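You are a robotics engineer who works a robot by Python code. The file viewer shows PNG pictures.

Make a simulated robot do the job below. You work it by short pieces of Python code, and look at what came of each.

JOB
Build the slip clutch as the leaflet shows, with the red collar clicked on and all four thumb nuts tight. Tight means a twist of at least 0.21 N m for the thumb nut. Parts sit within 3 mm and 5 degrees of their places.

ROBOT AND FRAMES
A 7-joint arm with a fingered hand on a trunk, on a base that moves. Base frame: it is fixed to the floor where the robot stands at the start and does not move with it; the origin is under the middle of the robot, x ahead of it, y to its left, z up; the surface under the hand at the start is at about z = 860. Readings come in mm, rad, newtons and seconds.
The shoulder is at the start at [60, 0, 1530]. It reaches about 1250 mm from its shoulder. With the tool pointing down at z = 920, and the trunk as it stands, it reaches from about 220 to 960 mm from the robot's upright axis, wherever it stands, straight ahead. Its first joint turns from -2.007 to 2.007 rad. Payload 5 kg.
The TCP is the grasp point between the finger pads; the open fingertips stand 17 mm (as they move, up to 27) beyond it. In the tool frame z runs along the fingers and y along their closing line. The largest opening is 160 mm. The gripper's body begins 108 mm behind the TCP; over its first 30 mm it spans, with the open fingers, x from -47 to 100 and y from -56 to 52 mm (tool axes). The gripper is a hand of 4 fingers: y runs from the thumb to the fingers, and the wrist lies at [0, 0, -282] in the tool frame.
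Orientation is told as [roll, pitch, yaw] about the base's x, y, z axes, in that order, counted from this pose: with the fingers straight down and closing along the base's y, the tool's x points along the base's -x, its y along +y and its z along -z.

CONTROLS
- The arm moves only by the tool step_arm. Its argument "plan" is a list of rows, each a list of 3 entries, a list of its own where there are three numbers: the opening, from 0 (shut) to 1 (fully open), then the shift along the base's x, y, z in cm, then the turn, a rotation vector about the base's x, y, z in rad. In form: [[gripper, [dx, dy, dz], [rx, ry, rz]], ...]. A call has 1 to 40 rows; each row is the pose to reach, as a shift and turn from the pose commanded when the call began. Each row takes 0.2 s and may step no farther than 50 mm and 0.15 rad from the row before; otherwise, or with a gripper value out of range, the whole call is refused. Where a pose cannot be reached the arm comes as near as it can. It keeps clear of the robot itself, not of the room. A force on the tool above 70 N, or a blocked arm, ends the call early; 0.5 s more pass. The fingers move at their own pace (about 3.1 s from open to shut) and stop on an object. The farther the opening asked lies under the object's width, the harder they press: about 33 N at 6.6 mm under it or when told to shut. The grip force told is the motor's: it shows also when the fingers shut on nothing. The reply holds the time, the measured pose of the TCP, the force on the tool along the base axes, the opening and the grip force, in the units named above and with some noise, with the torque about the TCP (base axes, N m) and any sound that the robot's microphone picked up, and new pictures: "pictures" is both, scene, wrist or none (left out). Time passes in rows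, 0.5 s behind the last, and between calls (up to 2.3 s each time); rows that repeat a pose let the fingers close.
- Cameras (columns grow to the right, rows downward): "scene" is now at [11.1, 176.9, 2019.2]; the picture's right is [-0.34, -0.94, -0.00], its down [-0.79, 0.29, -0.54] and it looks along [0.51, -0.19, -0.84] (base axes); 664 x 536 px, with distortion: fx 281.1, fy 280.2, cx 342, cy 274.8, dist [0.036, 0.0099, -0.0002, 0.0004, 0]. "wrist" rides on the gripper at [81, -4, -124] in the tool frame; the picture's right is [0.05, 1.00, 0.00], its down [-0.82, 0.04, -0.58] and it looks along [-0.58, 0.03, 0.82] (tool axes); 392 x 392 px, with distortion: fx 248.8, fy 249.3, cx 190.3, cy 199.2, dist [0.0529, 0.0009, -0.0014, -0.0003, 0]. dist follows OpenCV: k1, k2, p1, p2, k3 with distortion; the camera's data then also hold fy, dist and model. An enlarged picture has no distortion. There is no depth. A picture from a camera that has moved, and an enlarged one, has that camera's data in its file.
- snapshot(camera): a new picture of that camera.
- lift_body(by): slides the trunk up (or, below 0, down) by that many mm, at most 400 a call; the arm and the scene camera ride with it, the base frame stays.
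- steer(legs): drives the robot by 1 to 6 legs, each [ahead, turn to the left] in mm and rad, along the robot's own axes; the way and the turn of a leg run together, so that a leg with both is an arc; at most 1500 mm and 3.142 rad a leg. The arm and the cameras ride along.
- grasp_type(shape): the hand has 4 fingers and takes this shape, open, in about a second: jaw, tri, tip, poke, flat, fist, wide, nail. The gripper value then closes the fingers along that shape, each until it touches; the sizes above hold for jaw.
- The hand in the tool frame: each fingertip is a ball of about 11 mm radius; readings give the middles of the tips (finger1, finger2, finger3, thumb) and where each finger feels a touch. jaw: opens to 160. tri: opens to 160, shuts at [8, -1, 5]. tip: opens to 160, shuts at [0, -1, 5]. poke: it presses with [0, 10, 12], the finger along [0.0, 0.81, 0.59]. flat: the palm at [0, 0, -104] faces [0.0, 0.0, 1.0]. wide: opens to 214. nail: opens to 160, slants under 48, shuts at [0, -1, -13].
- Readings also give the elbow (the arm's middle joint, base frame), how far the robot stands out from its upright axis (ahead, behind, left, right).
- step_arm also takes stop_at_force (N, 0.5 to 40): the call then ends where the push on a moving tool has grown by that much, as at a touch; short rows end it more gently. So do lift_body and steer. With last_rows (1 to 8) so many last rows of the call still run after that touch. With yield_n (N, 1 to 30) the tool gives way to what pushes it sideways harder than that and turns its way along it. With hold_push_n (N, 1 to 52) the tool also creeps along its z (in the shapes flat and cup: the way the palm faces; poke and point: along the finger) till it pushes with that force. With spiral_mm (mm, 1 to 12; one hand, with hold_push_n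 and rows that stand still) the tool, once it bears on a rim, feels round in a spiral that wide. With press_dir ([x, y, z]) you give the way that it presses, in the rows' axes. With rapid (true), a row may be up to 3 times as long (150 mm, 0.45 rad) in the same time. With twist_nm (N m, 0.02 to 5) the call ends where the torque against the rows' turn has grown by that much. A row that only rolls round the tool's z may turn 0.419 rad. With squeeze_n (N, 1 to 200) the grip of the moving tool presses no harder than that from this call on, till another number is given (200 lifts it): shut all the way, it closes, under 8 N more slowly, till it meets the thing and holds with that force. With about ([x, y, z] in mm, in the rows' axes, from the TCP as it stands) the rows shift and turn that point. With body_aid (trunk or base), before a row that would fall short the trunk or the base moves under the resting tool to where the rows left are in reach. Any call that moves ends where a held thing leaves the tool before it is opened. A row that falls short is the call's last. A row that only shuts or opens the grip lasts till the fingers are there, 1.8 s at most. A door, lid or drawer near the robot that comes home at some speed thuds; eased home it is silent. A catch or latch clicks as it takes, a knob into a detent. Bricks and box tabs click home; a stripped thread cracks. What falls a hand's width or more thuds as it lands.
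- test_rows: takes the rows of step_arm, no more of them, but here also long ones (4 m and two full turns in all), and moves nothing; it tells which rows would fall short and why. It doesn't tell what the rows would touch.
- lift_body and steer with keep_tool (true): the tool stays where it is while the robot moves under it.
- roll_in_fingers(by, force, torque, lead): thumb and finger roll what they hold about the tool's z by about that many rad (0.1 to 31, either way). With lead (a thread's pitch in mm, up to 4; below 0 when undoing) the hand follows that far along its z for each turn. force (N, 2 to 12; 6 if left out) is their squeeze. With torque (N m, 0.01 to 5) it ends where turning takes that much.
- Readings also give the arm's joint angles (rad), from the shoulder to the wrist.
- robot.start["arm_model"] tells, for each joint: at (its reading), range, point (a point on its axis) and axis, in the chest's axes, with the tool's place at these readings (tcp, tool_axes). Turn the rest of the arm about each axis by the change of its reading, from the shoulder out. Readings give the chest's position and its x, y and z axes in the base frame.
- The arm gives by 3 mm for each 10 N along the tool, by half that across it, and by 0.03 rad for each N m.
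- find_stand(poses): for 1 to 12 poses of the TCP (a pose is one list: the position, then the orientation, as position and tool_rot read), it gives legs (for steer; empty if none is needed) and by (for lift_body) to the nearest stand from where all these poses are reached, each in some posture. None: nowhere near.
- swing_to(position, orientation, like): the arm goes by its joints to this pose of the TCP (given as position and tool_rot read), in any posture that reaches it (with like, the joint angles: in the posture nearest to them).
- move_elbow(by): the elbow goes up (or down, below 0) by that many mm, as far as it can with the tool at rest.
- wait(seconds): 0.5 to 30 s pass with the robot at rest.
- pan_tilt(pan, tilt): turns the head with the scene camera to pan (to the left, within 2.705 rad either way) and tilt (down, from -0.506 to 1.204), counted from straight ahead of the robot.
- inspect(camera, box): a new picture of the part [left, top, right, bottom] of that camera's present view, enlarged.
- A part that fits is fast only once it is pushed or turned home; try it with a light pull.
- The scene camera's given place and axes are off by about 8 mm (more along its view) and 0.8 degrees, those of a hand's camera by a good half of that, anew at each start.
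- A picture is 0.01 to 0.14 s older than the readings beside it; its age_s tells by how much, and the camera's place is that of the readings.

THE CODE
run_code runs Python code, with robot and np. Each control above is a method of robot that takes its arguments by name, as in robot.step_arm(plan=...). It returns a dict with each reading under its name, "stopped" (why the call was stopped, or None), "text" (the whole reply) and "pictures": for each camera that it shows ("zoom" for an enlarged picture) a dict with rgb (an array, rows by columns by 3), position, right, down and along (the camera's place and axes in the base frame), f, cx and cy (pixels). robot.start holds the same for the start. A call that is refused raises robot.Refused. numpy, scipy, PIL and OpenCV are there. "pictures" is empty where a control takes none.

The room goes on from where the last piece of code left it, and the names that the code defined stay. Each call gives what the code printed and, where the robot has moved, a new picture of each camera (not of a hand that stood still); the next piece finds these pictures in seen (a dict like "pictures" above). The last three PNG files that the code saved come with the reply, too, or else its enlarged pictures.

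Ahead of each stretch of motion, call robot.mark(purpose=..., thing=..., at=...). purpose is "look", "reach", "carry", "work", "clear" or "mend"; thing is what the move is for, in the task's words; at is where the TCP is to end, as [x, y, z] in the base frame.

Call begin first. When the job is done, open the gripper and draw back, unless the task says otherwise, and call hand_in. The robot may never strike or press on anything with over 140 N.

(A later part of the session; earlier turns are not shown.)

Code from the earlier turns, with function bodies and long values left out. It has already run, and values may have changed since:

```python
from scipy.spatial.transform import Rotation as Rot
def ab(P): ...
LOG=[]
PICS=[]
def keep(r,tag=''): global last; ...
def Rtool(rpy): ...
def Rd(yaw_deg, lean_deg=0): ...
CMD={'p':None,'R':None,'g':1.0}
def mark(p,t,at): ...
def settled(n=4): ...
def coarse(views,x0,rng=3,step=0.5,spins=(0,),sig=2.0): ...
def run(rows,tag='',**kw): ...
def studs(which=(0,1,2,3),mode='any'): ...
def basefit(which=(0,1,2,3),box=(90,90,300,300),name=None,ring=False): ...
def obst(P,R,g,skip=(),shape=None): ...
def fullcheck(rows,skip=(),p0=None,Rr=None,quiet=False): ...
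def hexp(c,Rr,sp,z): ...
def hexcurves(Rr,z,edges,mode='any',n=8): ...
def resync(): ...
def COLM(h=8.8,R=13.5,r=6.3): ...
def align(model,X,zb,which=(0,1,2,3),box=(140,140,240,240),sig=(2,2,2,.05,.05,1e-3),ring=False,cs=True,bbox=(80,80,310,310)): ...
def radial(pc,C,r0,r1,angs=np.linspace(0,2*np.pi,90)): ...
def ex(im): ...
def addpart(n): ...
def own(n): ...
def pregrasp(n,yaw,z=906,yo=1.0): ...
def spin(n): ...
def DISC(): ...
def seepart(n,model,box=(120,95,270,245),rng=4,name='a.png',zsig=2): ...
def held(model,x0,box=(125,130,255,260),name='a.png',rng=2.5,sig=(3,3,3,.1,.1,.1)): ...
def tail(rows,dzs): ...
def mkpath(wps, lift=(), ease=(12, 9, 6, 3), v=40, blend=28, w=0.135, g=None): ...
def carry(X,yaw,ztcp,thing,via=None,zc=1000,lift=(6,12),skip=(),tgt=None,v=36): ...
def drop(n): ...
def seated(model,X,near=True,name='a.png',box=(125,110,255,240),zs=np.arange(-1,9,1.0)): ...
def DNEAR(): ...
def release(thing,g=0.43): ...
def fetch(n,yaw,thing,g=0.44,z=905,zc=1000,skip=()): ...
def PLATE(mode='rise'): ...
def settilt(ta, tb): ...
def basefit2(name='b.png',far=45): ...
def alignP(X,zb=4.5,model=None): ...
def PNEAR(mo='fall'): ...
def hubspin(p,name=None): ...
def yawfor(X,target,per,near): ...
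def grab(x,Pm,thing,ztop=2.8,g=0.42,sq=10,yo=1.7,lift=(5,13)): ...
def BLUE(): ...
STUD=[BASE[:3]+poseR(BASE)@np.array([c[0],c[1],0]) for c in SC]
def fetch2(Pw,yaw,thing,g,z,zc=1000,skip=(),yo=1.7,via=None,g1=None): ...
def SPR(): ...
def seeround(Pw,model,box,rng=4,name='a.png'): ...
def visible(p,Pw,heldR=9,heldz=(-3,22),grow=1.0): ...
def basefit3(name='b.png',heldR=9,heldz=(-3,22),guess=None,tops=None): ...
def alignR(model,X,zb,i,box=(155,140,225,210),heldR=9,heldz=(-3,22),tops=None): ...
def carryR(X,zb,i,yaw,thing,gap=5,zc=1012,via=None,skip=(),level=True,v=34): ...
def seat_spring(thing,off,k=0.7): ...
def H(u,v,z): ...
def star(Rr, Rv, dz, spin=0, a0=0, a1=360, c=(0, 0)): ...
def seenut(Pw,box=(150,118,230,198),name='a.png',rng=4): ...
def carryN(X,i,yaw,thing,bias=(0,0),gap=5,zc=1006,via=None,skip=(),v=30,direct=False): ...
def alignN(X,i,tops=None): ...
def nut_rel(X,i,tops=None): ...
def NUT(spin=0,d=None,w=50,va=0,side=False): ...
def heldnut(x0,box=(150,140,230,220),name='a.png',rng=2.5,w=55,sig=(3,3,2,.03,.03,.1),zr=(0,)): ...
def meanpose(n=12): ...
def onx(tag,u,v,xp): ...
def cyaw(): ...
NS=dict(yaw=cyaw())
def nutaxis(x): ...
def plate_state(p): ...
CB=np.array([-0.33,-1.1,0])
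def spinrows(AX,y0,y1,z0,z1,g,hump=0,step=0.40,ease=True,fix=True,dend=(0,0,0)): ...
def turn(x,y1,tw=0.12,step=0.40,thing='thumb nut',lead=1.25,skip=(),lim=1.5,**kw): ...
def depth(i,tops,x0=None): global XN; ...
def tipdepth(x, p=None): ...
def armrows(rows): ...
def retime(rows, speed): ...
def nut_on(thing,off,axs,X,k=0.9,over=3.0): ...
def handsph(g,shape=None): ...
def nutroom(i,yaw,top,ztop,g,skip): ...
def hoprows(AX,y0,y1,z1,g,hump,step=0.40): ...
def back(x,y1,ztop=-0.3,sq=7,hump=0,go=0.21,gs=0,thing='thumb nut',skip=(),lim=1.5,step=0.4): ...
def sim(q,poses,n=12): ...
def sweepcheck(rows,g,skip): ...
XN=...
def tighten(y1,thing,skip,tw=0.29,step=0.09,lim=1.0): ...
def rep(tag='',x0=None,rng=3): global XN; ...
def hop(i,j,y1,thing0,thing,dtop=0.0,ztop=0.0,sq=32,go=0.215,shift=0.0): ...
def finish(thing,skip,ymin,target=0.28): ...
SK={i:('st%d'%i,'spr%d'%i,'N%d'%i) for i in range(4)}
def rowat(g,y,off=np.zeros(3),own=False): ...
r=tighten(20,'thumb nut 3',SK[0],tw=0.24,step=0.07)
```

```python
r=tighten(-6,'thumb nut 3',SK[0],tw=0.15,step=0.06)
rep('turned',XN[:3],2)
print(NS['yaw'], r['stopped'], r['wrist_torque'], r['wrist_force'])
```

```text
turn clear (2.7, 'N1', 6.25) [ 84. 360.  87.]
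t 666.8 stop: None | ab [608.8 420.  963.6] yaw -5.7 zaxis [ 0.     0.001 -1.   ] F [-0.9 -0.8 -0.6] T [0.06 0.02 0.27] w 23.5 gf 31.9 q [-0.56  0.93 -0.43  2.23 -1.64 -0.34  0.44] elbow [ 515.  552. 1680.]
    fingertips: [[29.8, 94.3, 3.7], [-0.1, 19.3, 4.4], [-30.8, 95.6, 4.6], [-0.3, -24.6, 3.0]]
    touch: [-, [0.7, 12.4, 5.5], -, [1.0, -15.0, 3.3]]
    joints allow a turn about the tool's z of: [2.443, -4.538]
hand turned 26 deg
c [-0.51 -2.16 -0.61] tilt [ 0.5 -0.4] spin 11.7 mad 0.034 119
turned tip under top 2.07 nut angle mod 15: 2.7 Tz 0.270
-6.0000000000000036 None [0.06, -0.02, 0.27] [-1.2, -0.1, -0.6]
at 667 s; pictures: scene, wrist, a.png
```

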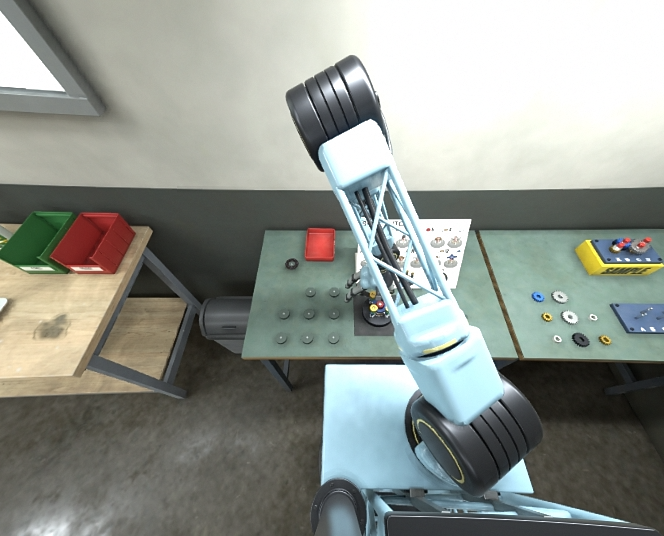

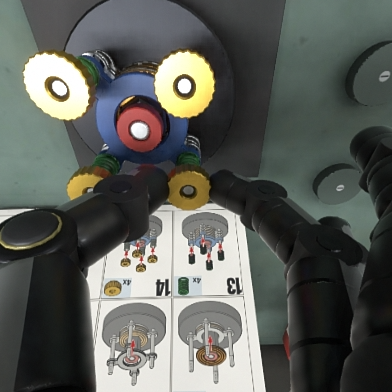

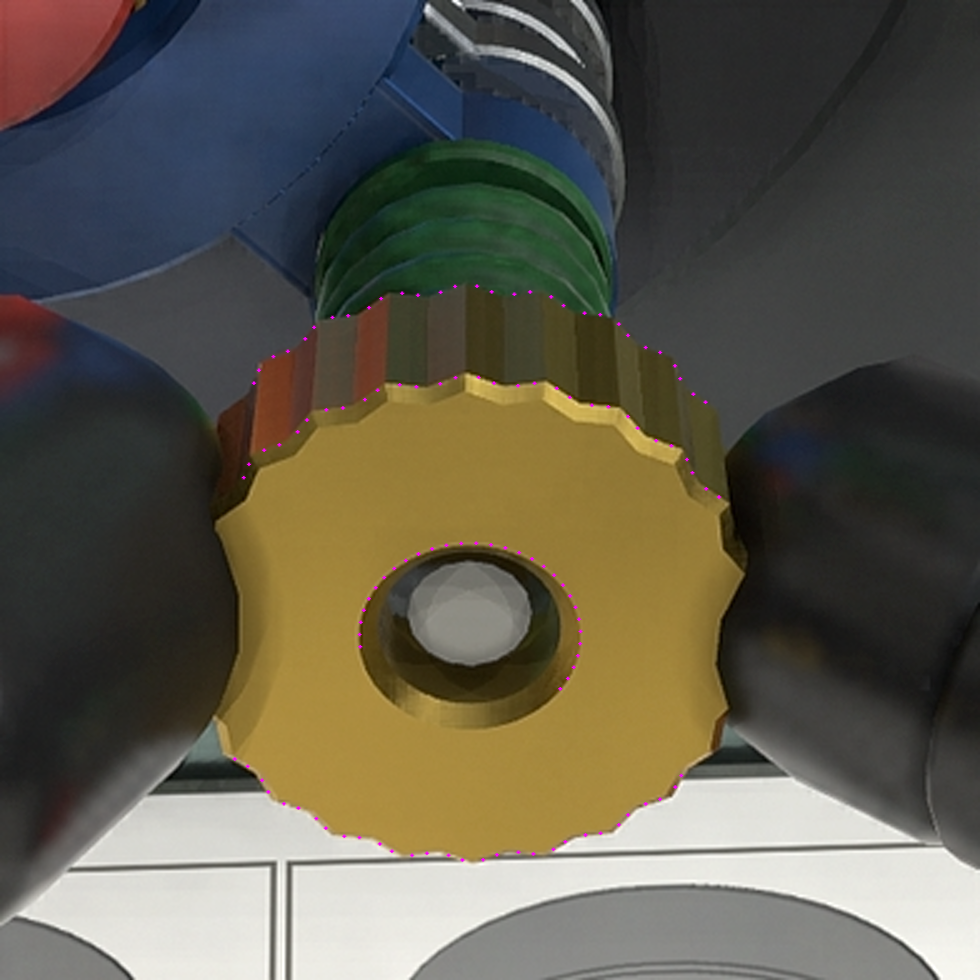

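```python
r=tighten(-30,'thumb nut 3',SK[0],tw=0.14,step=0.06)
rep('turned',XN[:3],2)
print(NS['yaw'], r['stopped'], r['wrist_torque'], r['wrist_force'], r.get('sound'))
```

```text
turn clear (2.7, 'N1', 0.0) [ 48. 324.  87.]
t 668.6 stop: None | ab [609.8 420.6 964.1] yaw -29.3 zaxis [ 0.006 -0.002 -1.   ] F [ 0.  -0.4  0.9] T [0.09 0.01 0.38] w 23.6 gf 32.3 q [-0.59  0.94 -0.46  2.23 -1.62 -0.36  0.86] elbow [ 510.  565. 1672.]
    fingertips: [[29.8, 94.3, 3.7], [-0.1, 19.3, 4.4], [-30.8, 95.6, 4.6], [-0.3, -24.6, 3.0]]
    touch: [-, [0.1, 13.0, 5.0], -, [1.3, -15.1, 3.3]]
    joints allow a turn about the tool's z of: [2.094, -4.887]
hand turned 24 deg
c [-0.46 -2.24 -0.22] tilt [ 0.1 -0.3] spin 8.9 mad 0.038 116
turned tip under top 2.02 nut angle mod 15: 8.9 Tz 0.380
-29.999999999999996 None [0.08, -0.04, 0.38] [-0.2, -0.3, 0.9] None
at 669 s; pictures: scene, wrist, a.png
```

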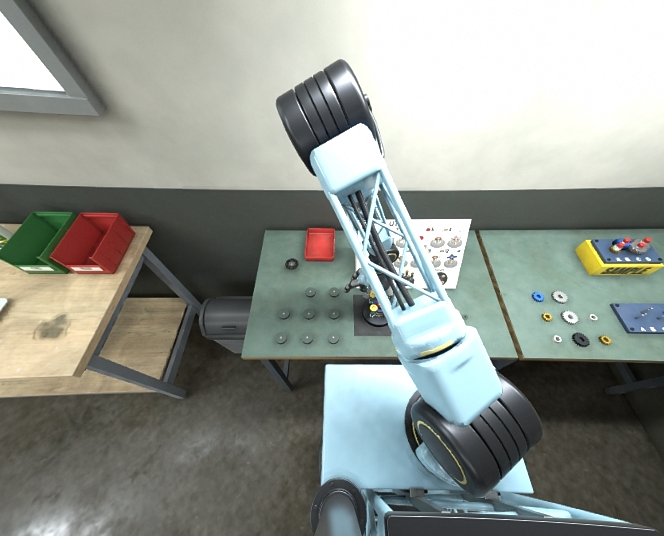

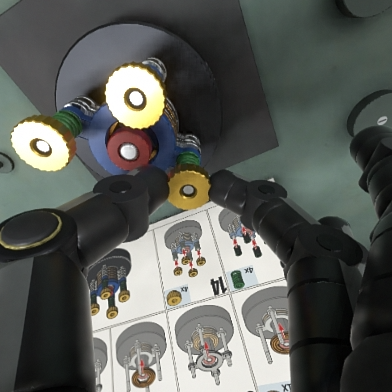

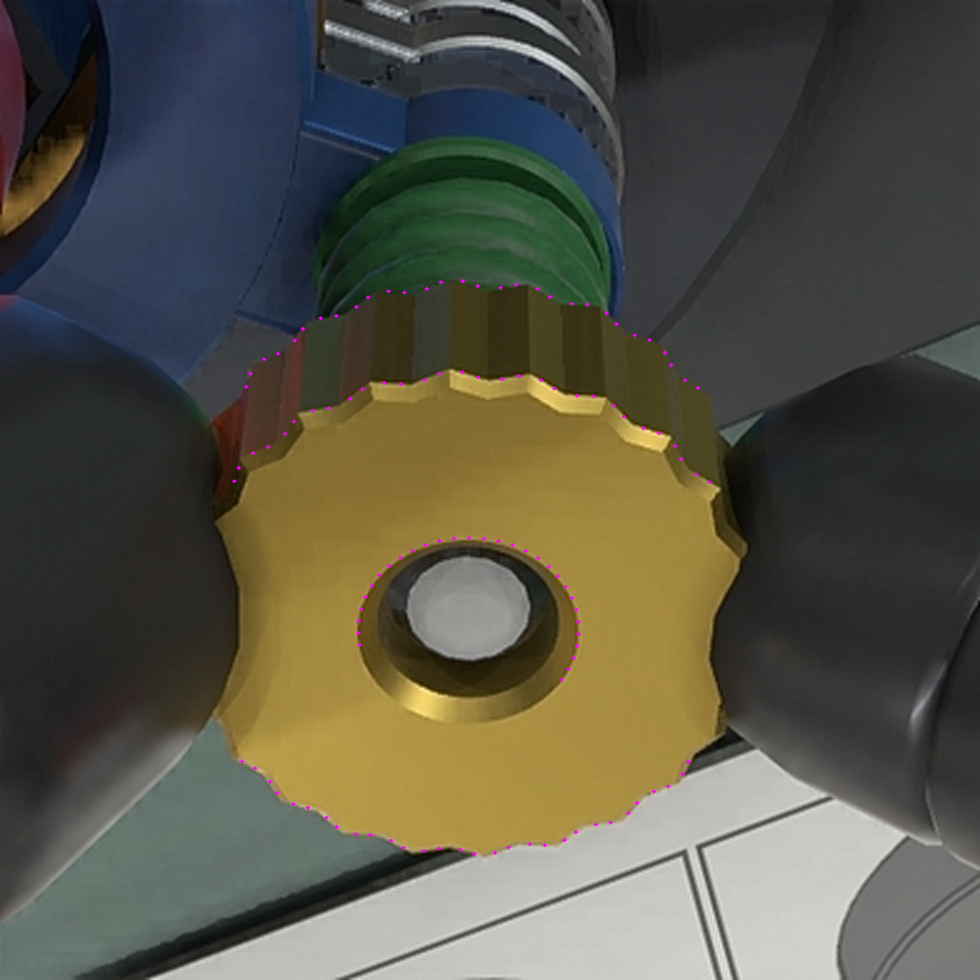

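```python
r=hop(0,2,66,'thumb nut 3','thumb nut 4',dtop=0.2,ztop=-0.5,go=0.2)
rep('gripped')
r=tighten(52,'thumb nut 4',SK[2],tw=0.36,step=0.06)
rep('turned',XN[:3],2)
print(NS['yaw'], r['stopped'], r['wrist_torque'], r['wrist_force'], r.get('sound'))
```

```text
19 clear (3.1, 'N1', 20.0) (1.1, 'N0', 0.0) [ 48. 324.  87.]
every row is in reach
t 669.9 stop: None | ab [609.3 421.  965.3] yaw -29.9 zaxis [ 0.005 -0.004 -1.   ] F [ 0.3  0.8 -0.2] T [-0.02 -0.    0.04] w 32.4 gf 0.0 q [-0.59  0.94 -0.46  2.23 -1.62 -0.36  0.87] elbow [ 508.  562. 1677.]
    mean force: [-0.76, -0.42, -0.57]
    fingertips: [[30.2, 106.0, -1.6], [0.4, 24.8, 6.5], [-30.3, 105.8, -0.6], [-0.5, -29.4, 3.9]]
    joints allow a turn about the tool's z of: [2.094, -4.887]
t 675.3 stop: None | ab [552.2 364.8 963.4] yaw 66.2 zaxis [ 0.     0.009 -1.   ] F [ 1.4 -0.4  0.9] T [-0.02  0.06  0.12] w 22.0 gf 31.8 q [-0.5   0.94 -0.47  2.37 -1.29 -0.39 -1.26] elbow [ 528.  528. 1678.]
    mean force: [0.05, 0.13, -0.04]
    fingertips: [[29.9, 111.1, -4.6], [-0.3, 19.4, 6.0], [-29.6, 111.0, -4.0], [0.1, -22.4, 4.3]]
    touch: [-, [-0.8, 13.2, 5.3], -, [0.2, -13.4, 2.9]]
    joints allow a turn about the tool's z of: [6.283, -1.92]
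c [ 0.99 -1.55 -1.26] tilt [-0.2 -0.2] spin 6.3 mad 0.033 114
gripped tip under top 2.13 nut angle mod 15: 0.3 Tz 0.120
turn clear (5.3, 'N1', 0.0) [139. 411.  87.]
t 676.6 stop: None | ab [553.5 366.3 962.9] yaw 52.7 zaxis [ 0.006  0.008 -1.   ] F [ 3.7  5.1 -0.1] T [0.06 0.04 0.21] w 22.1 gf 31.7 q [-0.46  0.93 -0.43  2.37 -1.25 -0.36 -1.07] elbow [ 528.  513. 1681.]
    fingertips: [[30.0, 95.1, 4.3], [-0.3, 19.4, 6.0], [-29.8, 94.0, 4.9], [0.1, -22.4, 4.3]]
    touch: [-, [0.7, 13.0, 6.8], -, [1.5, -13.6, 4.0]]
    joints allow a turn about the tool's z of: [6.283, -2.269]
hand turned 14 deg
c [ 3.19 -1.43 -1.22] tilt [0. 0.] spin 8.8 mad 0.036 117
turned tip under top 2.13 nut angle mod 15: 1.8 Tz 0.210
51.99999999999998 None [0.07, 0.0, 0.21] [5.9, 2.2, -0.1] None
at 677 s; pictures: scene, wrist, a.png
```

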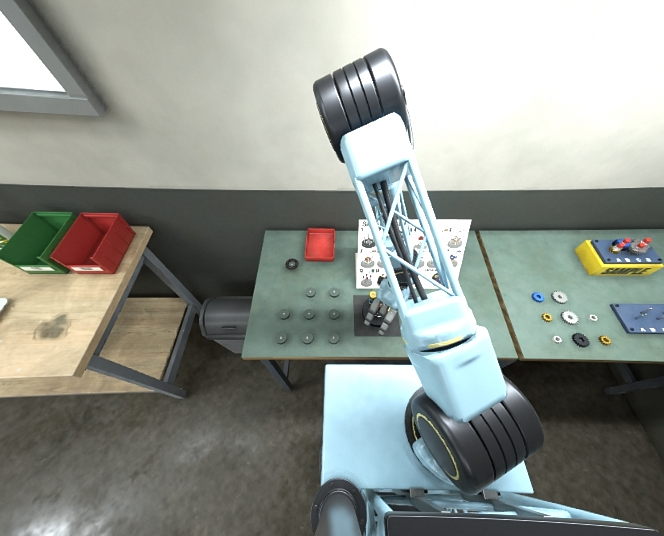

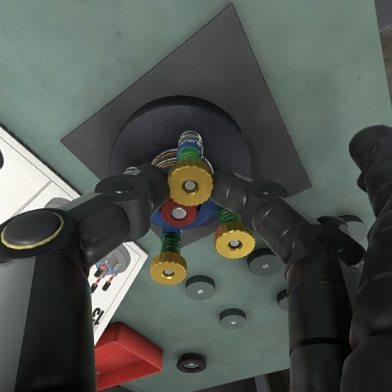

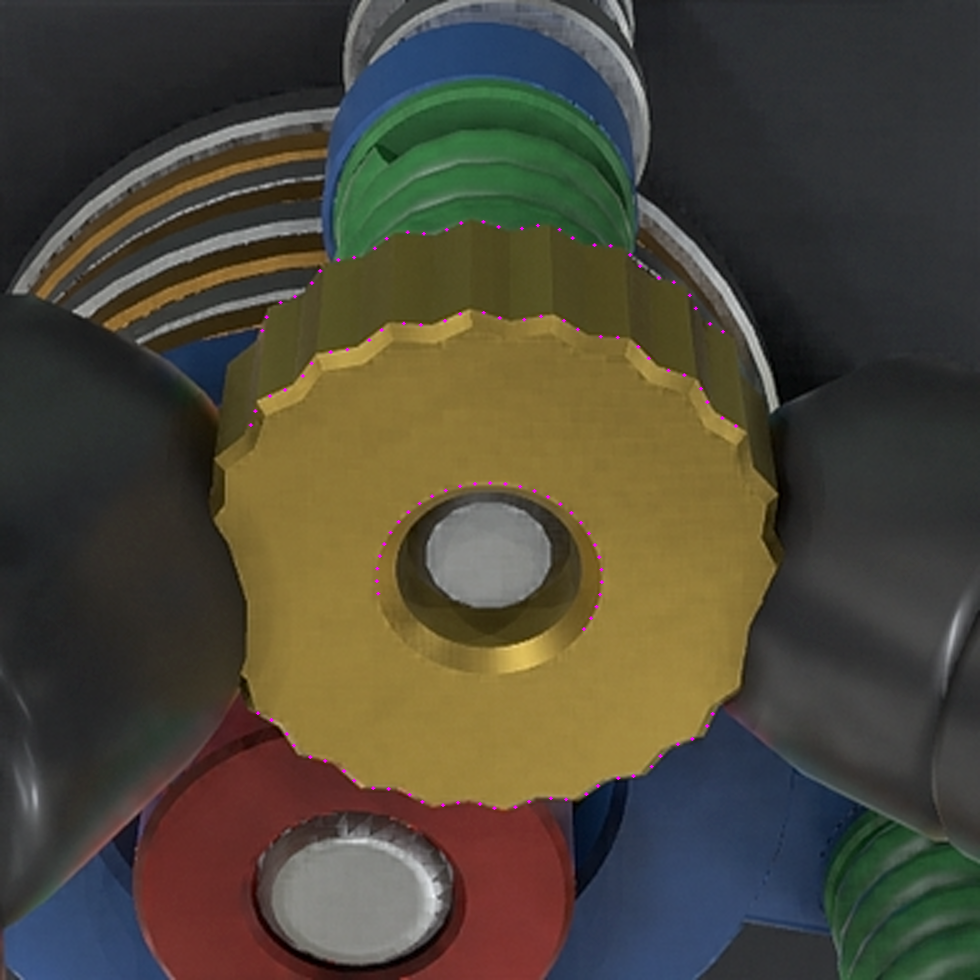

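```python
T2=finish('thumb nut 4',SK[2],25,target=0.27)
print(T2,NS['yaw'],last['wrist_force'])
```

```text
turn clear (8.6, 'N1', 0.0) [140. 410.  87.]
t 677.2 stop: None | ab [553.7 366.2 963. ] yaw 47.8 zaxis [ 0.007  0.007 -1.   ] F [4.3 4.3 0. ] T [0.06 0.03 0.23] w 22.1 gf 32.1 q [-0.44  0.92 -0.41  2.37 -1.24 -0.35 -1.  ] elbow [ 533.  508. 1686.]
    fingertips: [[30.0, 95.1, 4.3], [-0.3, 19.4, 6.0], [-29.8, 94.0, 4.9], [0.1, -22.4, 4.3]]
    touch: [-, [0.5, 13.0, 6.2], -, [0.9, -13.8, 3.4]]
    joints allow a turn about the tool's z of: [6.283, -2.269]
hand turned 5 deg
torque [0.23, 0.2]
c [ 2.83 -1.44 -1.  ] tilt [0.2 0.1] spin 3.9 mad 0.043 115
turned tip under top 2.11 nut angle mod 15: 1.9 Tz 0.200
turn clear (11.0, 'N1', 0.0) [141. 411.  87.]
t 678.5 stop: None | ab [552.5 366.8 962.7] yaw 42.6 zaxis [ 0.007  0.003 -1.   ] F [2.9 0.5 0.7] T [0.04 0.04 0.2 ] w 22.1 gf 32.4 q [-0.43  0.92 -0.39  2.37 -1.23 -0.32 -0.94] elbow [ 532.  502. 1687.]
    fingertips: [[30.0, 95.1, 4.3], [-0.3, 19.4, 6.0], [-29.8, 94.0, 4.9], [0.1, -22.4, 4.3]]
    touch: [-, [-0.8, 12.8, 6.5], -, [-0.1, -14.2, 3.3]]
    joints allow a turn about the tool's z of: [6.283, -2.443]
hand turned 5 deg
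torque [0.2, 0.24]
c [ 1.59 -1.62 -1.19] tilt [ 0.5 -0. ] spin 14.4 mad 0.041 106
turned tip under top 2.15 nut angle mod 15: 2.4 Tz 0.240
turn clear (10.3, 'N3', 2.0) [143. 412.  87.]
t 679.8 stop: None | ab [552.7 364.8 963.5] yaw 37.9 zaxis [ 0.004  0.    -1.   ] F [ 2.9  2.  -0.7] T [0.04 0.04 0.31] w 21.8 gf 31.3 q [-0.41  0.91 -0.36  2.37 -1.22 -0.3  -0.87] elbow [ 535.  490. 1689.]
    fingertips: [[30.0, 95.1, 4.3], [-0.3, 19.4, 6.0], [-29.8, 94.0, 4.9], [0.1, -22.4, 4.3]]
    touch: [-, [-0.7, 12.8, 5.5], -, [1.8, -13.9, 4.4]]
    joints allow a turn about the tool's z of: [6.283, -2.443]
hand turned 5 deg
torque [0.31, 0.32]
c [ 0.75 -1.58 -1.07] tilt [ 0.1 -0.4] spin 9.8 mad 0.038 117
turned tip under top 2.13 nut angle mod 15: 2.8 Tz 0.320
0.315 36.99999999999998 [3.3, 1.4, -0.2]
at 680 s; pictures: scene, wrist, a.png
```

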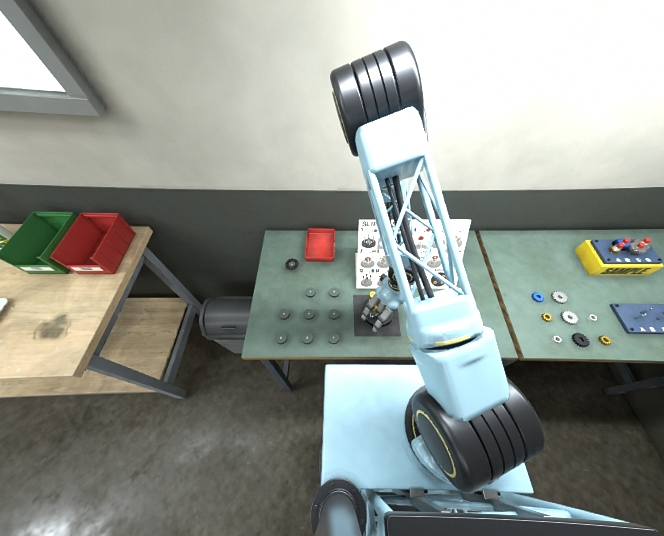

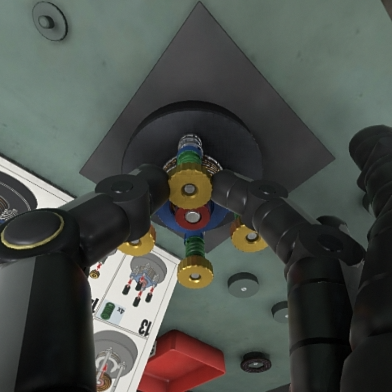

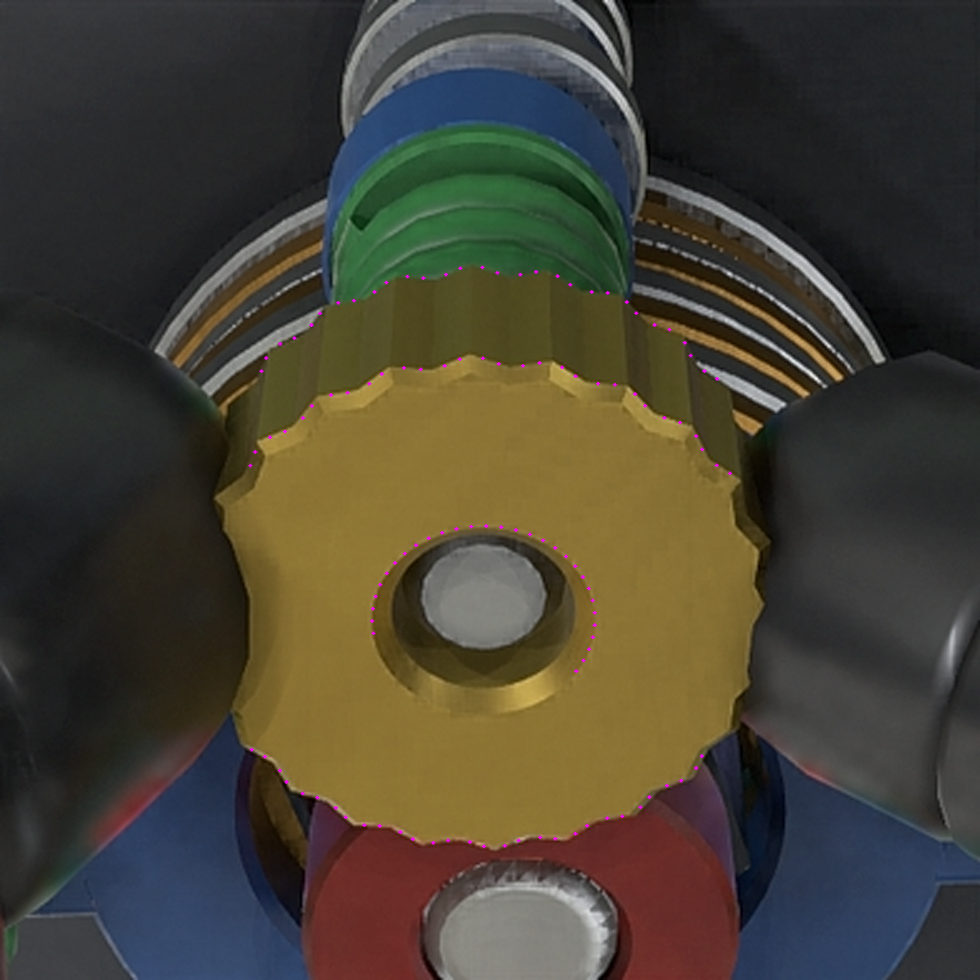

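```python
r=hop(2,1,160,'thumb nut 4','thumb nut 1',dtop=-0.1,ztop=-0.5,go=0.2)
rep('gripped')
r=tighten(146,'thumb nut 1',SK[1],tw=0.38,step=0.06)
rep('turned',XN[:3],2)
print(NS['yaw'], r['stopped'], r['wrist_torque'], r['wrist_force'], r.get('sound'))
```

```text
22 clear (1.8, 'N0', 23.0) (1.1, 'N1', 21.25) [ 92. 322.  87.]
every row is in reach
t 681.8 stop: None | ab [551.9 363.7 963.5] yaw 37.2 zaxis [ 0.004  0.    -1.   ] F [-0.4 -0.3  0.5] T [ 0.02  0.   -0.01] w 32.2 gf 0.1 q [-0.4   0.91 -0.36  2.37 -1.22 -0.3  -0.86] elbow [ 536.  493. 1690.]
    mean force: [0.91, 0.3, 0.41]
    fingertips: [[30.2, 114.4, -6.6], [0.3, 25.9, 5.8], [-29.5, 111.3, -5.1], [-0.2, -27.9, 4.0]]
    joints allow a turn about the tool's z of: [6.283, -2.443]
t 687.8 stop: None | ab [607.7 361.  965. ] yaw 160.0 zaxis [-0.005  0.003 -1.   ] F [-0.9  0.4 -0.4] T [-0.05  0.04 -0.08] w 23.2 gf 32.1 q [-0.32  0.9  -0.3   2.24 -1.69 -0.24 -2.56] elbow [ 542.  460. 1693.]
    mean force: [-0.24, -0.05, 0.03]
    fingertips: [[29.8, 110.0, -2.7], [0.1, 18.8, 5.3], [-30.6, 111.0, -4.6], [0.1, -25.2, 2.7]]
    touch: [-, [1.2, 12.2, 5.3], -, [-0.9, -16.1, 2.8]]
    joints allow a turn about the tool's z of: [5.585, -1.396]
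c [ 0.09 -2.59 -0.09] tilt [ 0.1 -0.4] spin 10.0 mad 0.031 108
gripped tip under top 2.08 nut angle mod 15: 15.0 Tz -0.080
turn clear (5.6, 'N0', 0.0) [ 92. 322.  87.]
t 689.2 stop: None | ab [605.5 361.4 964.1] yaw 146.4 zaxis [-0.007  0.004 -1.   ] F [ 1.   0.9 -0.3] T [-0.06  0.02  0.13] w 23.2 gf 32.1 q [-0.34  0.9  -0.32  2.24 -1.68 -0.26 -2.33] elbow [ 540.  471. 1692.]
    fingertips: [[30.5, 94.3, 5.3], [0.1, 18.8, 5.3], [-29.8, 96.1, 3.5], [0.0, -24.1, 2.8]]
    touch: [-, [0.0, 12.9, 5.8], -, [0.2, -15.2, 3.3]]
    joints allow a turn about the tool's z of: [5.236, -1.745]
hand turned 14 deg
c [ 0.87 -2.63 -0.15] tilt [-0.1 -0.2] spin 2.7 mad 0.03 113
turned tip under top 2.05 nut angle mod 15: 6.7 Tz 0.130
145.99999999999997 None [-0.04, 0.05, 0.13] [1.4, 0.2, -0.3] None
at 689 s; pictures: scene, wrist, a.png
```

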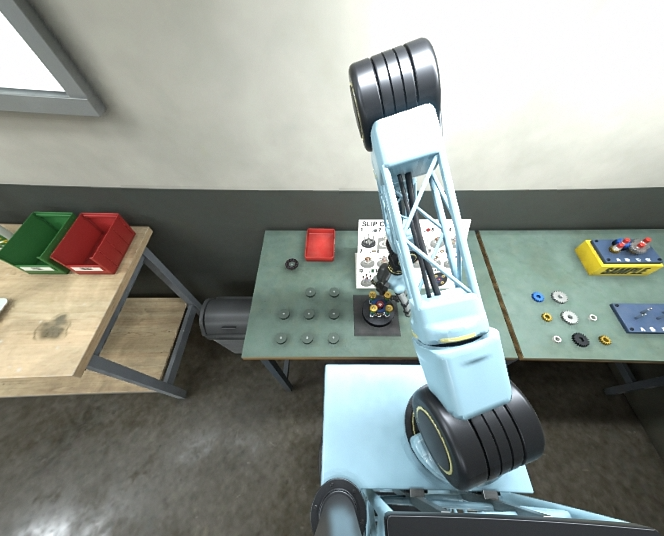

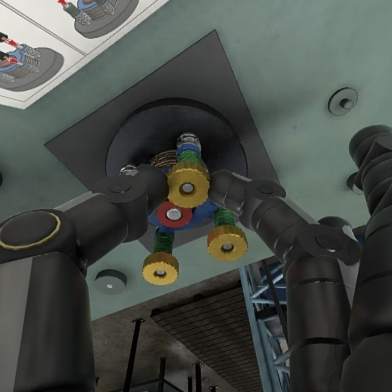

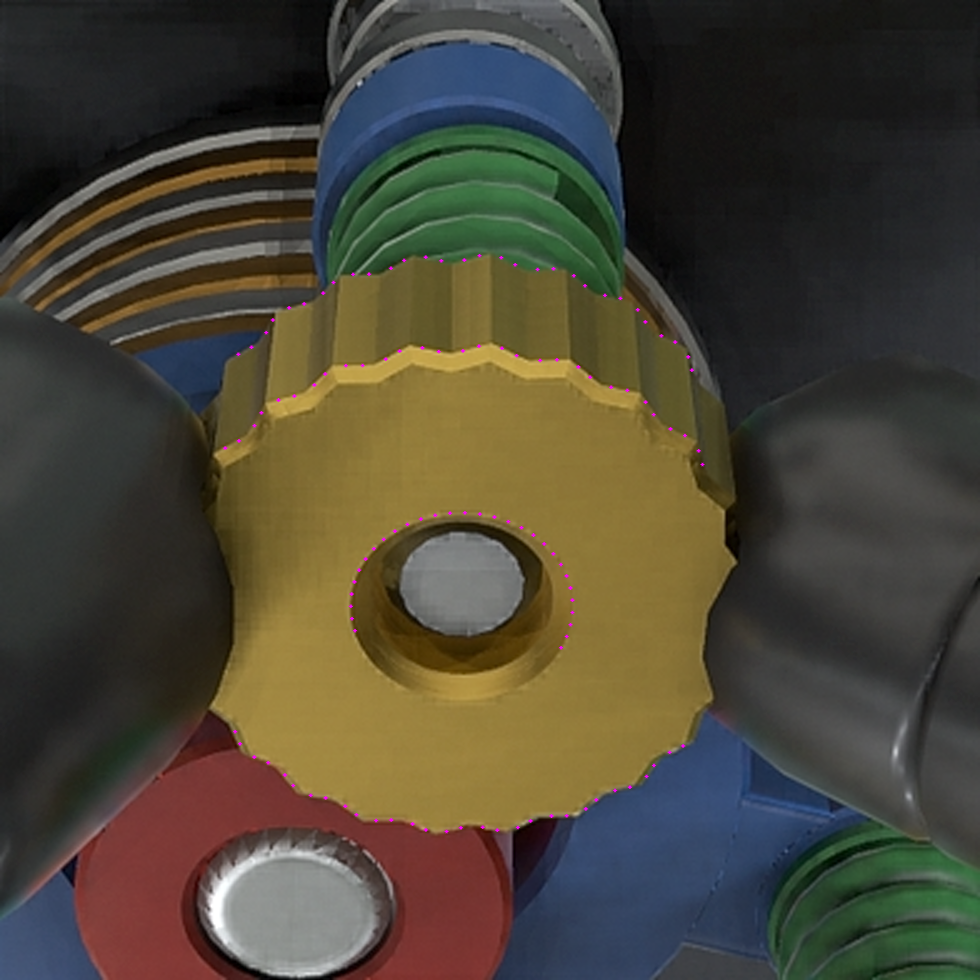

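```python
r=tighten(110,'thumb nut 1',SK[1],tw=0.24,step=0.08)
rep('turned',XN[:3],2)
print(NS['yaw'], r['stopped'], r['wrist_torque'], r['wrist_force'])
print([ (t,r_['time_s'],[l for l in r_.get('text','').split('\n') if 'sound' in l or 'crack' in l or 'heard' in l]) for t,r_ in LOG if any(w in r_.get('text','') for w in ('sound','crack','heard'))])
```

```text
turn clear (2.8, 'N2', 8.0) [ 90. 331.  87.]
t 691.0 stop: stopped in row 7: the torque grew by the amount asked; the commanded pose is now the measured one | ab [604.6 363.6 963.9] yaw 124.0 zaxis [-0.004  0.004 -1.   ] F [-2.7  4.   0.2] T [-0.01  0.09  0.  ] w 23.4 gf 32.1 q [-0.36  0.91 -0.34  2.25 -1.64 -0.27 -1.96] elbow [ 539.  476. 1689.]
    fingertips: [[29.4, 93.7, 4.9], [0.1, 18.8, 5.3], [-30.2, 93.6, 4.9], [0.0, -24.1, 2.8]]
    touch: [-, [1.0, 12.0, 5.8], -, [2.5, -14.4, 3.4]]
    joints allow a turn about the tool's z of: [4.887, -2.094]
    stopped in row 7: the torque grew by the amount asked; the commanded pose is now the measured one
hand turned 22 deg
c [ 2.46 -2.84 -0.37] tilt [ 0.  -0.2] spin 5.0 mad 0.041 117
turned tip under top 1.99 nut angle mod 15: 1.0 Tz 0.000
123.98835334410956 stopped in row 7: the torque grew by the amount asked; the commanded pose is now the measured one [0.04, 0.08, 0.0] [0.0, 4.8, 0.2]
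[('col_down3', 85.8, ['heard: snap'])]
at 691 s; pictures: scene, wrist, a.png
```

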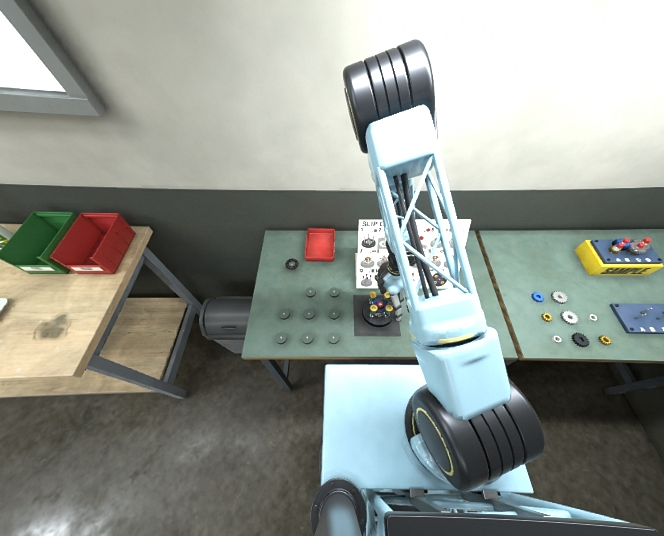

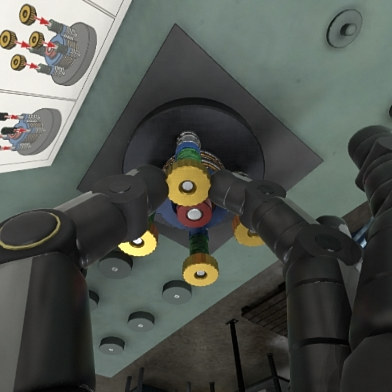

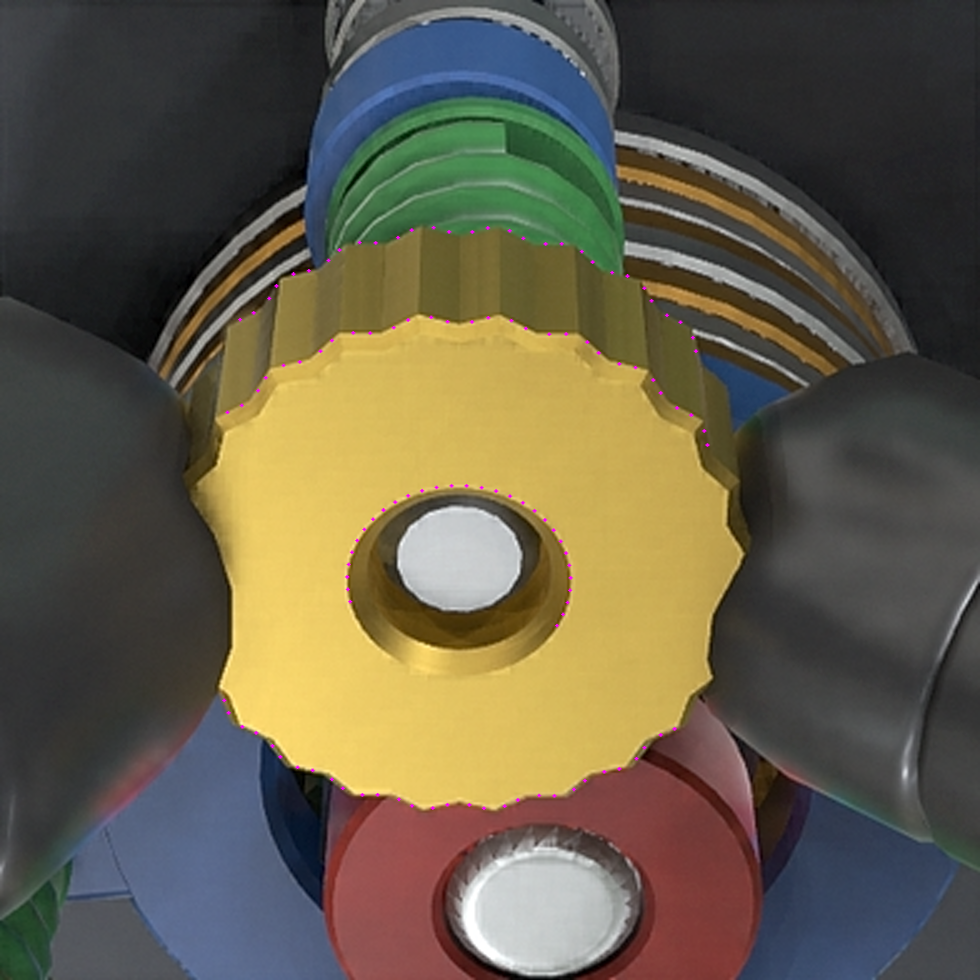

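```python
T1=finish('thumb nut 1',SK[1],104,target=0.29)
print(T1,NS['yaw'],last['wrist_force'])
```

```text
turn clear (5.9, 'N2', 2.0) [ 93. 352.  87.]
t 691.7 stop: None | ab [605.4 364.  963.2] yaw 119.2 zaxis [-0.003  0.006 -1.   ] F [-1.6  5.7  0.2] T [-0.02  0.06  0.14] w 23.3 gf 31.9 q [-0.36  0.91 -0.35  2.25 -1.64 -0.28 -1.87] elbow [ 539.  478. 1691.]
    fingertips: [[29.4, 93.7, 4.9], [0.1, 18.8, 5.3], [-30.2, 93.6, 4.9], [0.0, -24.1, 2.8]]
    touch: [-, [1.6, 12.6, 5.3], -, [1.2, -14.9, 3.0]]
    joints allow a turn about the tool's z of: [4.887, -2.094]
hand turned 5 deg
torque [0.14, 0.11]
c [ 3.3  -2.68 -0.13] tilt [ 0.2 -0.1] spin 0.6 mad 0.033 110
turned tip under top 1.98 nut angle mod 15: 1.6 Tz 0.110
turn clear (3.3, 'N2', 2.0) [ 92. 358.  87.]
t 692.9 stop: None | ab [604.9 365.1 964.5] yaw 114.5 zaxis [-0.003  0.006 -1.   ] F [-3.9  7.5 -0.1] T [-0.07  0.1   0.22] w 23.1 gf 32.0 q [-0.36  0.91 -0.35  2.25 -1.64 -0.28 -1.8 ] elbow [ 539.  478. 1691.]
    fingertips: [[29.4, 93.7, 4.9], [0.1, 18.8, 5.3], [-30.2, 93.6, 4.9], [0.0, -24.1, 2.8]]
    touch: [-, [1.1, 12.5, 5.9], -, [2.6, -15.1, 3.9]]
    joints allow a turn about the tool's z of: [4.712, -2.269]
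hand turned 5 deg
torque [0.22, 0.24]
c [ 4.02 -2.47 -0.02] tilt [-0.2 -0.1] spin 11.3 mad 0.034 118
turned tip under top 1.98 nut angle mod 15: 2.3 Tz 0.240
turn clear (1.4, 'N2', 2.0) [ 90. 356.  87.]
t 694.2 stop: None | ab [606.  365.8 964.6] yaw 109.6 zaxis [-0.005  0.007 -1.   ] F [-3.9  7.2  0.2] T [-0.03  0.09  0.29] w 23.1 gf 32.1 q [-0.37  0.91 -0.35  2.24 -1.64 -0.28 -1.7 ] elbow [ 536.  481. 1688.]
    fingertips: [[29.4, 93.7, 4.9], [0.1, 18.8, 5.3], [-30.2, 93.6, 4.9], [0.0, -24.1, 2.8]]
    touch: [-, [0.7, 11.0, 5.4], -, [3.3, -14.6, 3.8]]
    joints allow a turn about the tool's z of: [4.712, -2.269]
hand turned 5 deg
torque [0.29, 0.31]
c [ 4.43 -2.43 -0.18] tilt [ 0.3 -0.3] spin 6.4 mad 0.032 114
turned tip under top 1.98 nut angle mod 15: 2.4 Tz 0.310
0.3 108.98835334410954 [3.7, 9.7, -0.1]
at 695 s; pictures: scene, wrist, a.png
```

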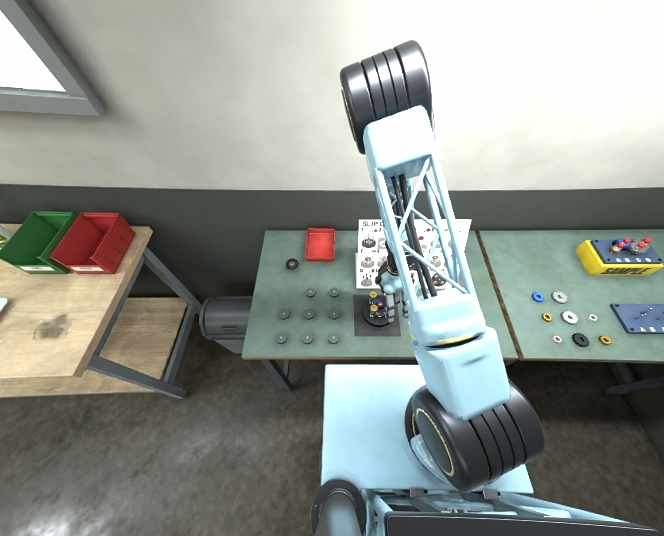

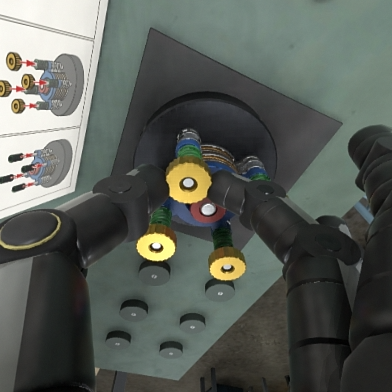

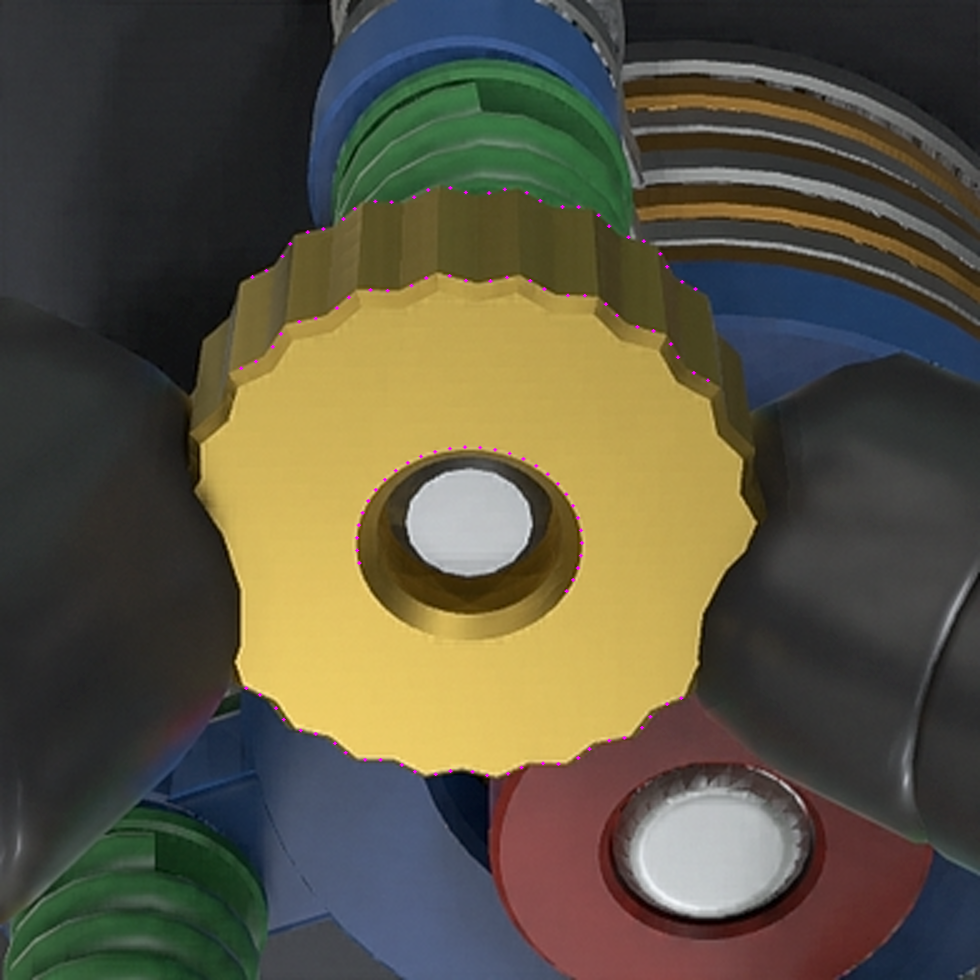

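```python
rr=(CMD['R']@np.r_[XN[:2]-CB[:2],0])/1000
F=np.array(last['mean_force'] if 'mean_force' in last else last['wrist_force']);print(CB,rr,F,np.cross(rr,F),last['wrist_torque'],list(last.keys()))
print(nutaxis(XN),STUD[1],CMD['p'],last['position'])
```

```text
[-0.33 -1.1   0.  ] [ 0.    -0.005 -0.   ] [ 3.7  9.7 -0.1] [ 0.001 -0.     0.019] [0.04, 0.05, 0.31] ['stopped', 'text', 'time_s', 'position', 'tool_rot', 'wrist_force', 'mean force', 'wrist_torque', 'grip_width', 'gripper_force', 'shape', 'fingertips', 'touch', 'joint angles', 'elbow', 'trunk travel left (down, up)', 'robot x, y, heading', 'stands out', 'chest position', 'chest axes', 'head pan, tilt', 'pictures']
[706.031 -41.354 964.2  ] [706.204 -40.05  962.9  ] [705.973 -36.412 964.047] [706.8, -35.4, 964.8]
at 695 s; pictures: none, as the robot has not moved
```

```python
AX=np.array([706.0,-40.4,964.2]);p0=CMD['p'].copy();y0=NS['yaw']
rows=[]
for y,xo in ((115,3.6),(121,2.6)):
    R=Rd(y);P=AX-R@(np.r_[xo,-2.6,0]-CB*[1,1,0]);P[2]=p0[2]
    rows.append([0,[float(v) for v in (P-p0)/10],[float(v) for v in Rot.from_matrix(R@CMD['R'].T).as_rotvec()]])
print(np.array([r_[1] for r_ in rows])*10,[r_[2] for r_ in rows])
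mark('clear','thumb nut 1',P);r=run(rows,'thumb nut 1 unwind');NS['yaw']=121
rep('unwound',XN[:3],2.5)
XN[:3]=CMD['R'].T@(np.array([706.0,-40.2,964.1])-CMD['p'])+CB
r=hop(1,0,62,'thumb nut 1','thumb nut 3',dtop=0.0,ztop=-0.5,go=0.205)
rep('gripped')
```

```text
[[-0.842  0.128  0.   ]
 [-1.319 -0.984  0.   ]] [[-0.005101007141969843, 5.9870849737052865e-05, 0.10492530016508189], [-0.005104154005374957, -0.00020746197920362596, 0.2096448278088631]]
t 695.6 stop: None | ab [605.7 366.9 964.5] yaw 120.8 zaxis [ 0.004  0.006 -1.   ] F [-3.6 10.7  2. ] T [ 0.04  0.09 -0.11] w 23.5 gf 32.0 q [-0.36  0.91 -0.34  2.25 -1.61 -0.27 -1.94] elbow [ 539.  475. 1692.]
    fingertips: [[29.4, 93.7, 4.9], [-0.2, 18.6, 5.0], [-30.2, 93.6, 4.9], [0.0, -24.1, 2.8]]
    touch: [-, [2.0, 11.4, 5.0], -, [1.5, -14.9, 2.8]]
    joints allow a turn about the tool's z of: [4.887, -2.094]
c [ 4.4  -2.71 -0.42] tilt [-0.2 -0.4] spin -0.1 mad 0.038 109
unwound tip under top 2.01 nut angle mod 15: 13.9 Tz -0.110
14 clear (5.0, 'N2', 0.0) (1.2, 'N1', 0.0) [ 87. 349.  87.]
every row is in reach
t 698.3 stop: None | ab [603.2 366.  963.6] yaw 120.7 zaxis [ 0.001  0.006 -1.   ] F [ 0.3  0.6 -0.6] T [ 0.01 -0.01  0.04] w 33.0 gf 0.2 q [-0.36  0.91 -0.33  2.25 -1.61 -0.27 -1.93] elbow [ 541.  475. 1692.]
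    mean force: [0.29, 0.46, 0.95]
    fingertips: [[30.2, 114.2, -6.1], [0.3, 27.1, 5.7], [-29.4, 114.4, -5.8], [0.0, -28.7, 3.8]]
    joints allow a turn about the tool's z of: [4.887, -2.094]
t 702.7 stop: None | ab [608.9 417.4 965.1] yaw 62.5 zaxis [-0.    -0.001 -1.   ] F [ 0.5 -0.2  0.6] T [0.04 0.05 0.09] w 21.0 gf 31.5 q [-0.58  0.95 -0.46  2.23 -1.62 -0.37 -0.75] elbow [ 512.  561. 1674.]
    mean force: [-0.09, -0.22, 0.05]
    fingertips: [[29.9, 111.1, -4.1], [-0.1, 21.0, 6.2], [-29.8, 110.8, -3.7], [-0.1, -22.3, 3.8]]
    touch: [-, [-1.1, 13.8, 5.9], -, [0.9, -12.9, 3.8]]
    joints allow a turn about the tool's z of: [3.665, -3.316]
c [-1.94 -0.35 -0.12] tilt [ 0.  -0.5] spin 9.6 mad 0.035 118
gripped tip under top 2.0 nut angle mod 15: 7.6 Tz 0.090
at 703 s; pictures: scene, wrist, a.png
```

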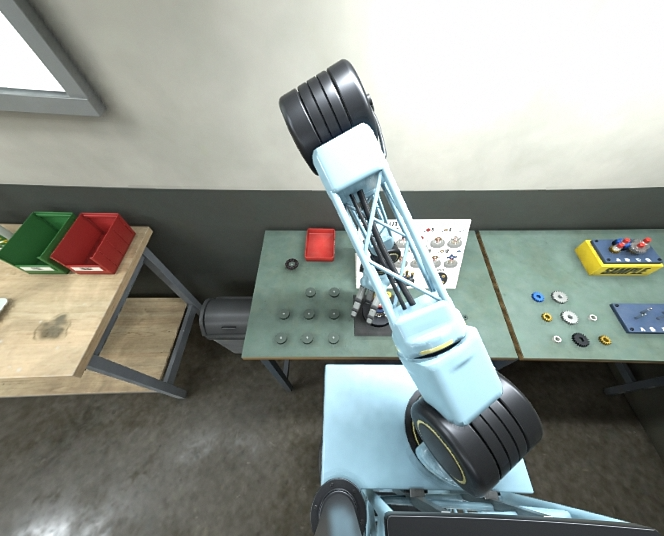

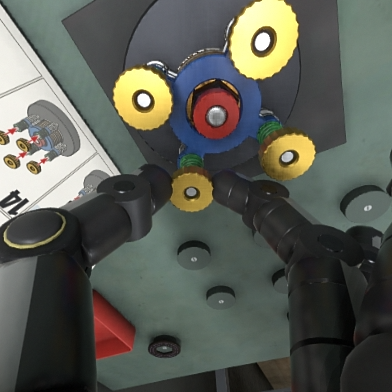

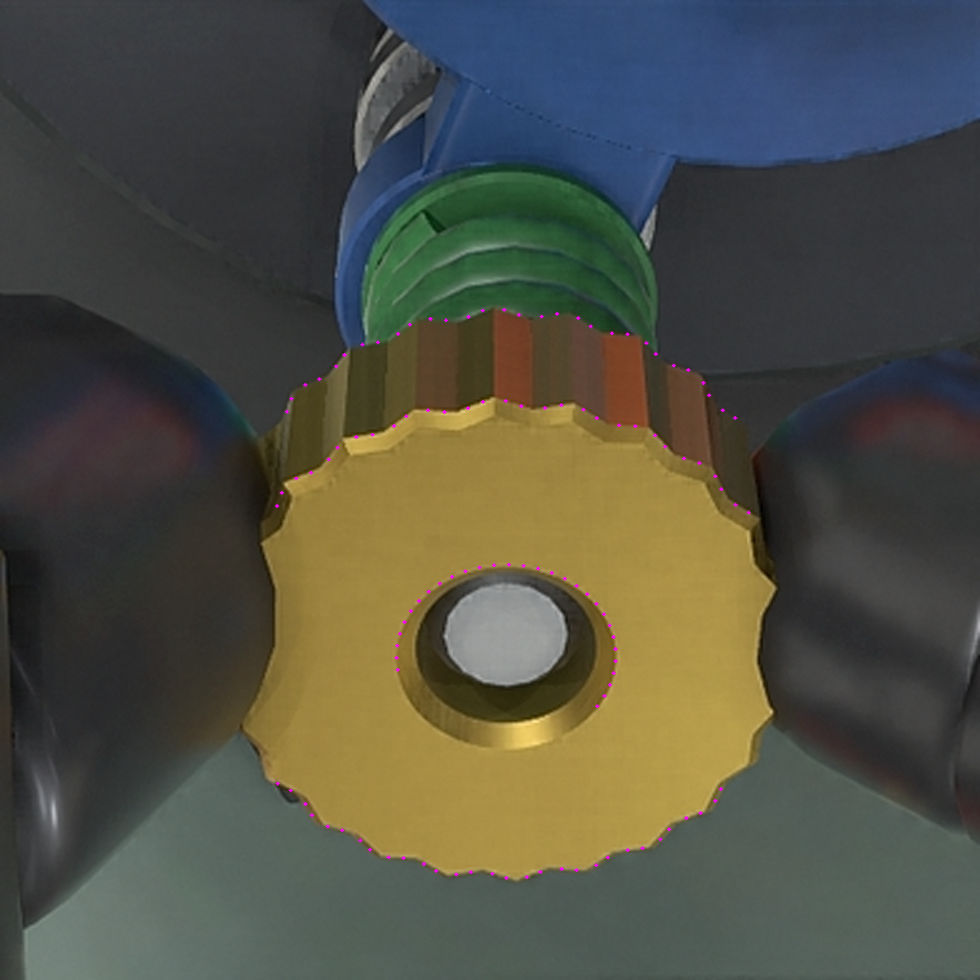

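```python
r=tighten(52,'thumb nut 3',SK[0],tw=0.3,step=0.045)
rep('turned',XN[:3],2)
print(NS['yaw'], r['stopped'], r['wrist_torque'], r['wrist_force'])
```

```text
turn clear (5.8, 'N3', 0.0) [ 90. 356.  87.]
t 703.8 stop: None | ab [607.8 414.7 963.9] yaw 52.3 zaxis [-0.001 -0.003 -1.   ] F [-4.1 -5.   0.3] T [0.02 0.1  0.06] w 21.6 gf 32.1 q [-0.58  0.95 -0.46  2.23 -1.62 -0.37 -0.58] elbow [ 513.  564. 1676.]
    fingertips: [[29.7, 95.4, 3.9], [-0.1, 21.0, 6.2], [-30.4, 99.0, 2.6], [-0.1, -22.6, 2.6]]
    touch: [-, [-1.5, 14.0, 5.2], -, [-1.3, -13.3, 2.6]]
    joints allow a turn about the tool's z of: [3.491, -3.491]
hand turned 10 deg
c [-4.06 -0.37 -0.44] tilt [ 0.2 -0.5] spin 15.4 mad 0.039 112
turned tip under top 2.0 nut angle mod 15: 8.4 Tz 0.060
52.0 None [0.07, 0.07, 0.06] [-6.2, -1.8, 0.3]
at 704 s; pictures: scene, wrist, a.png
```

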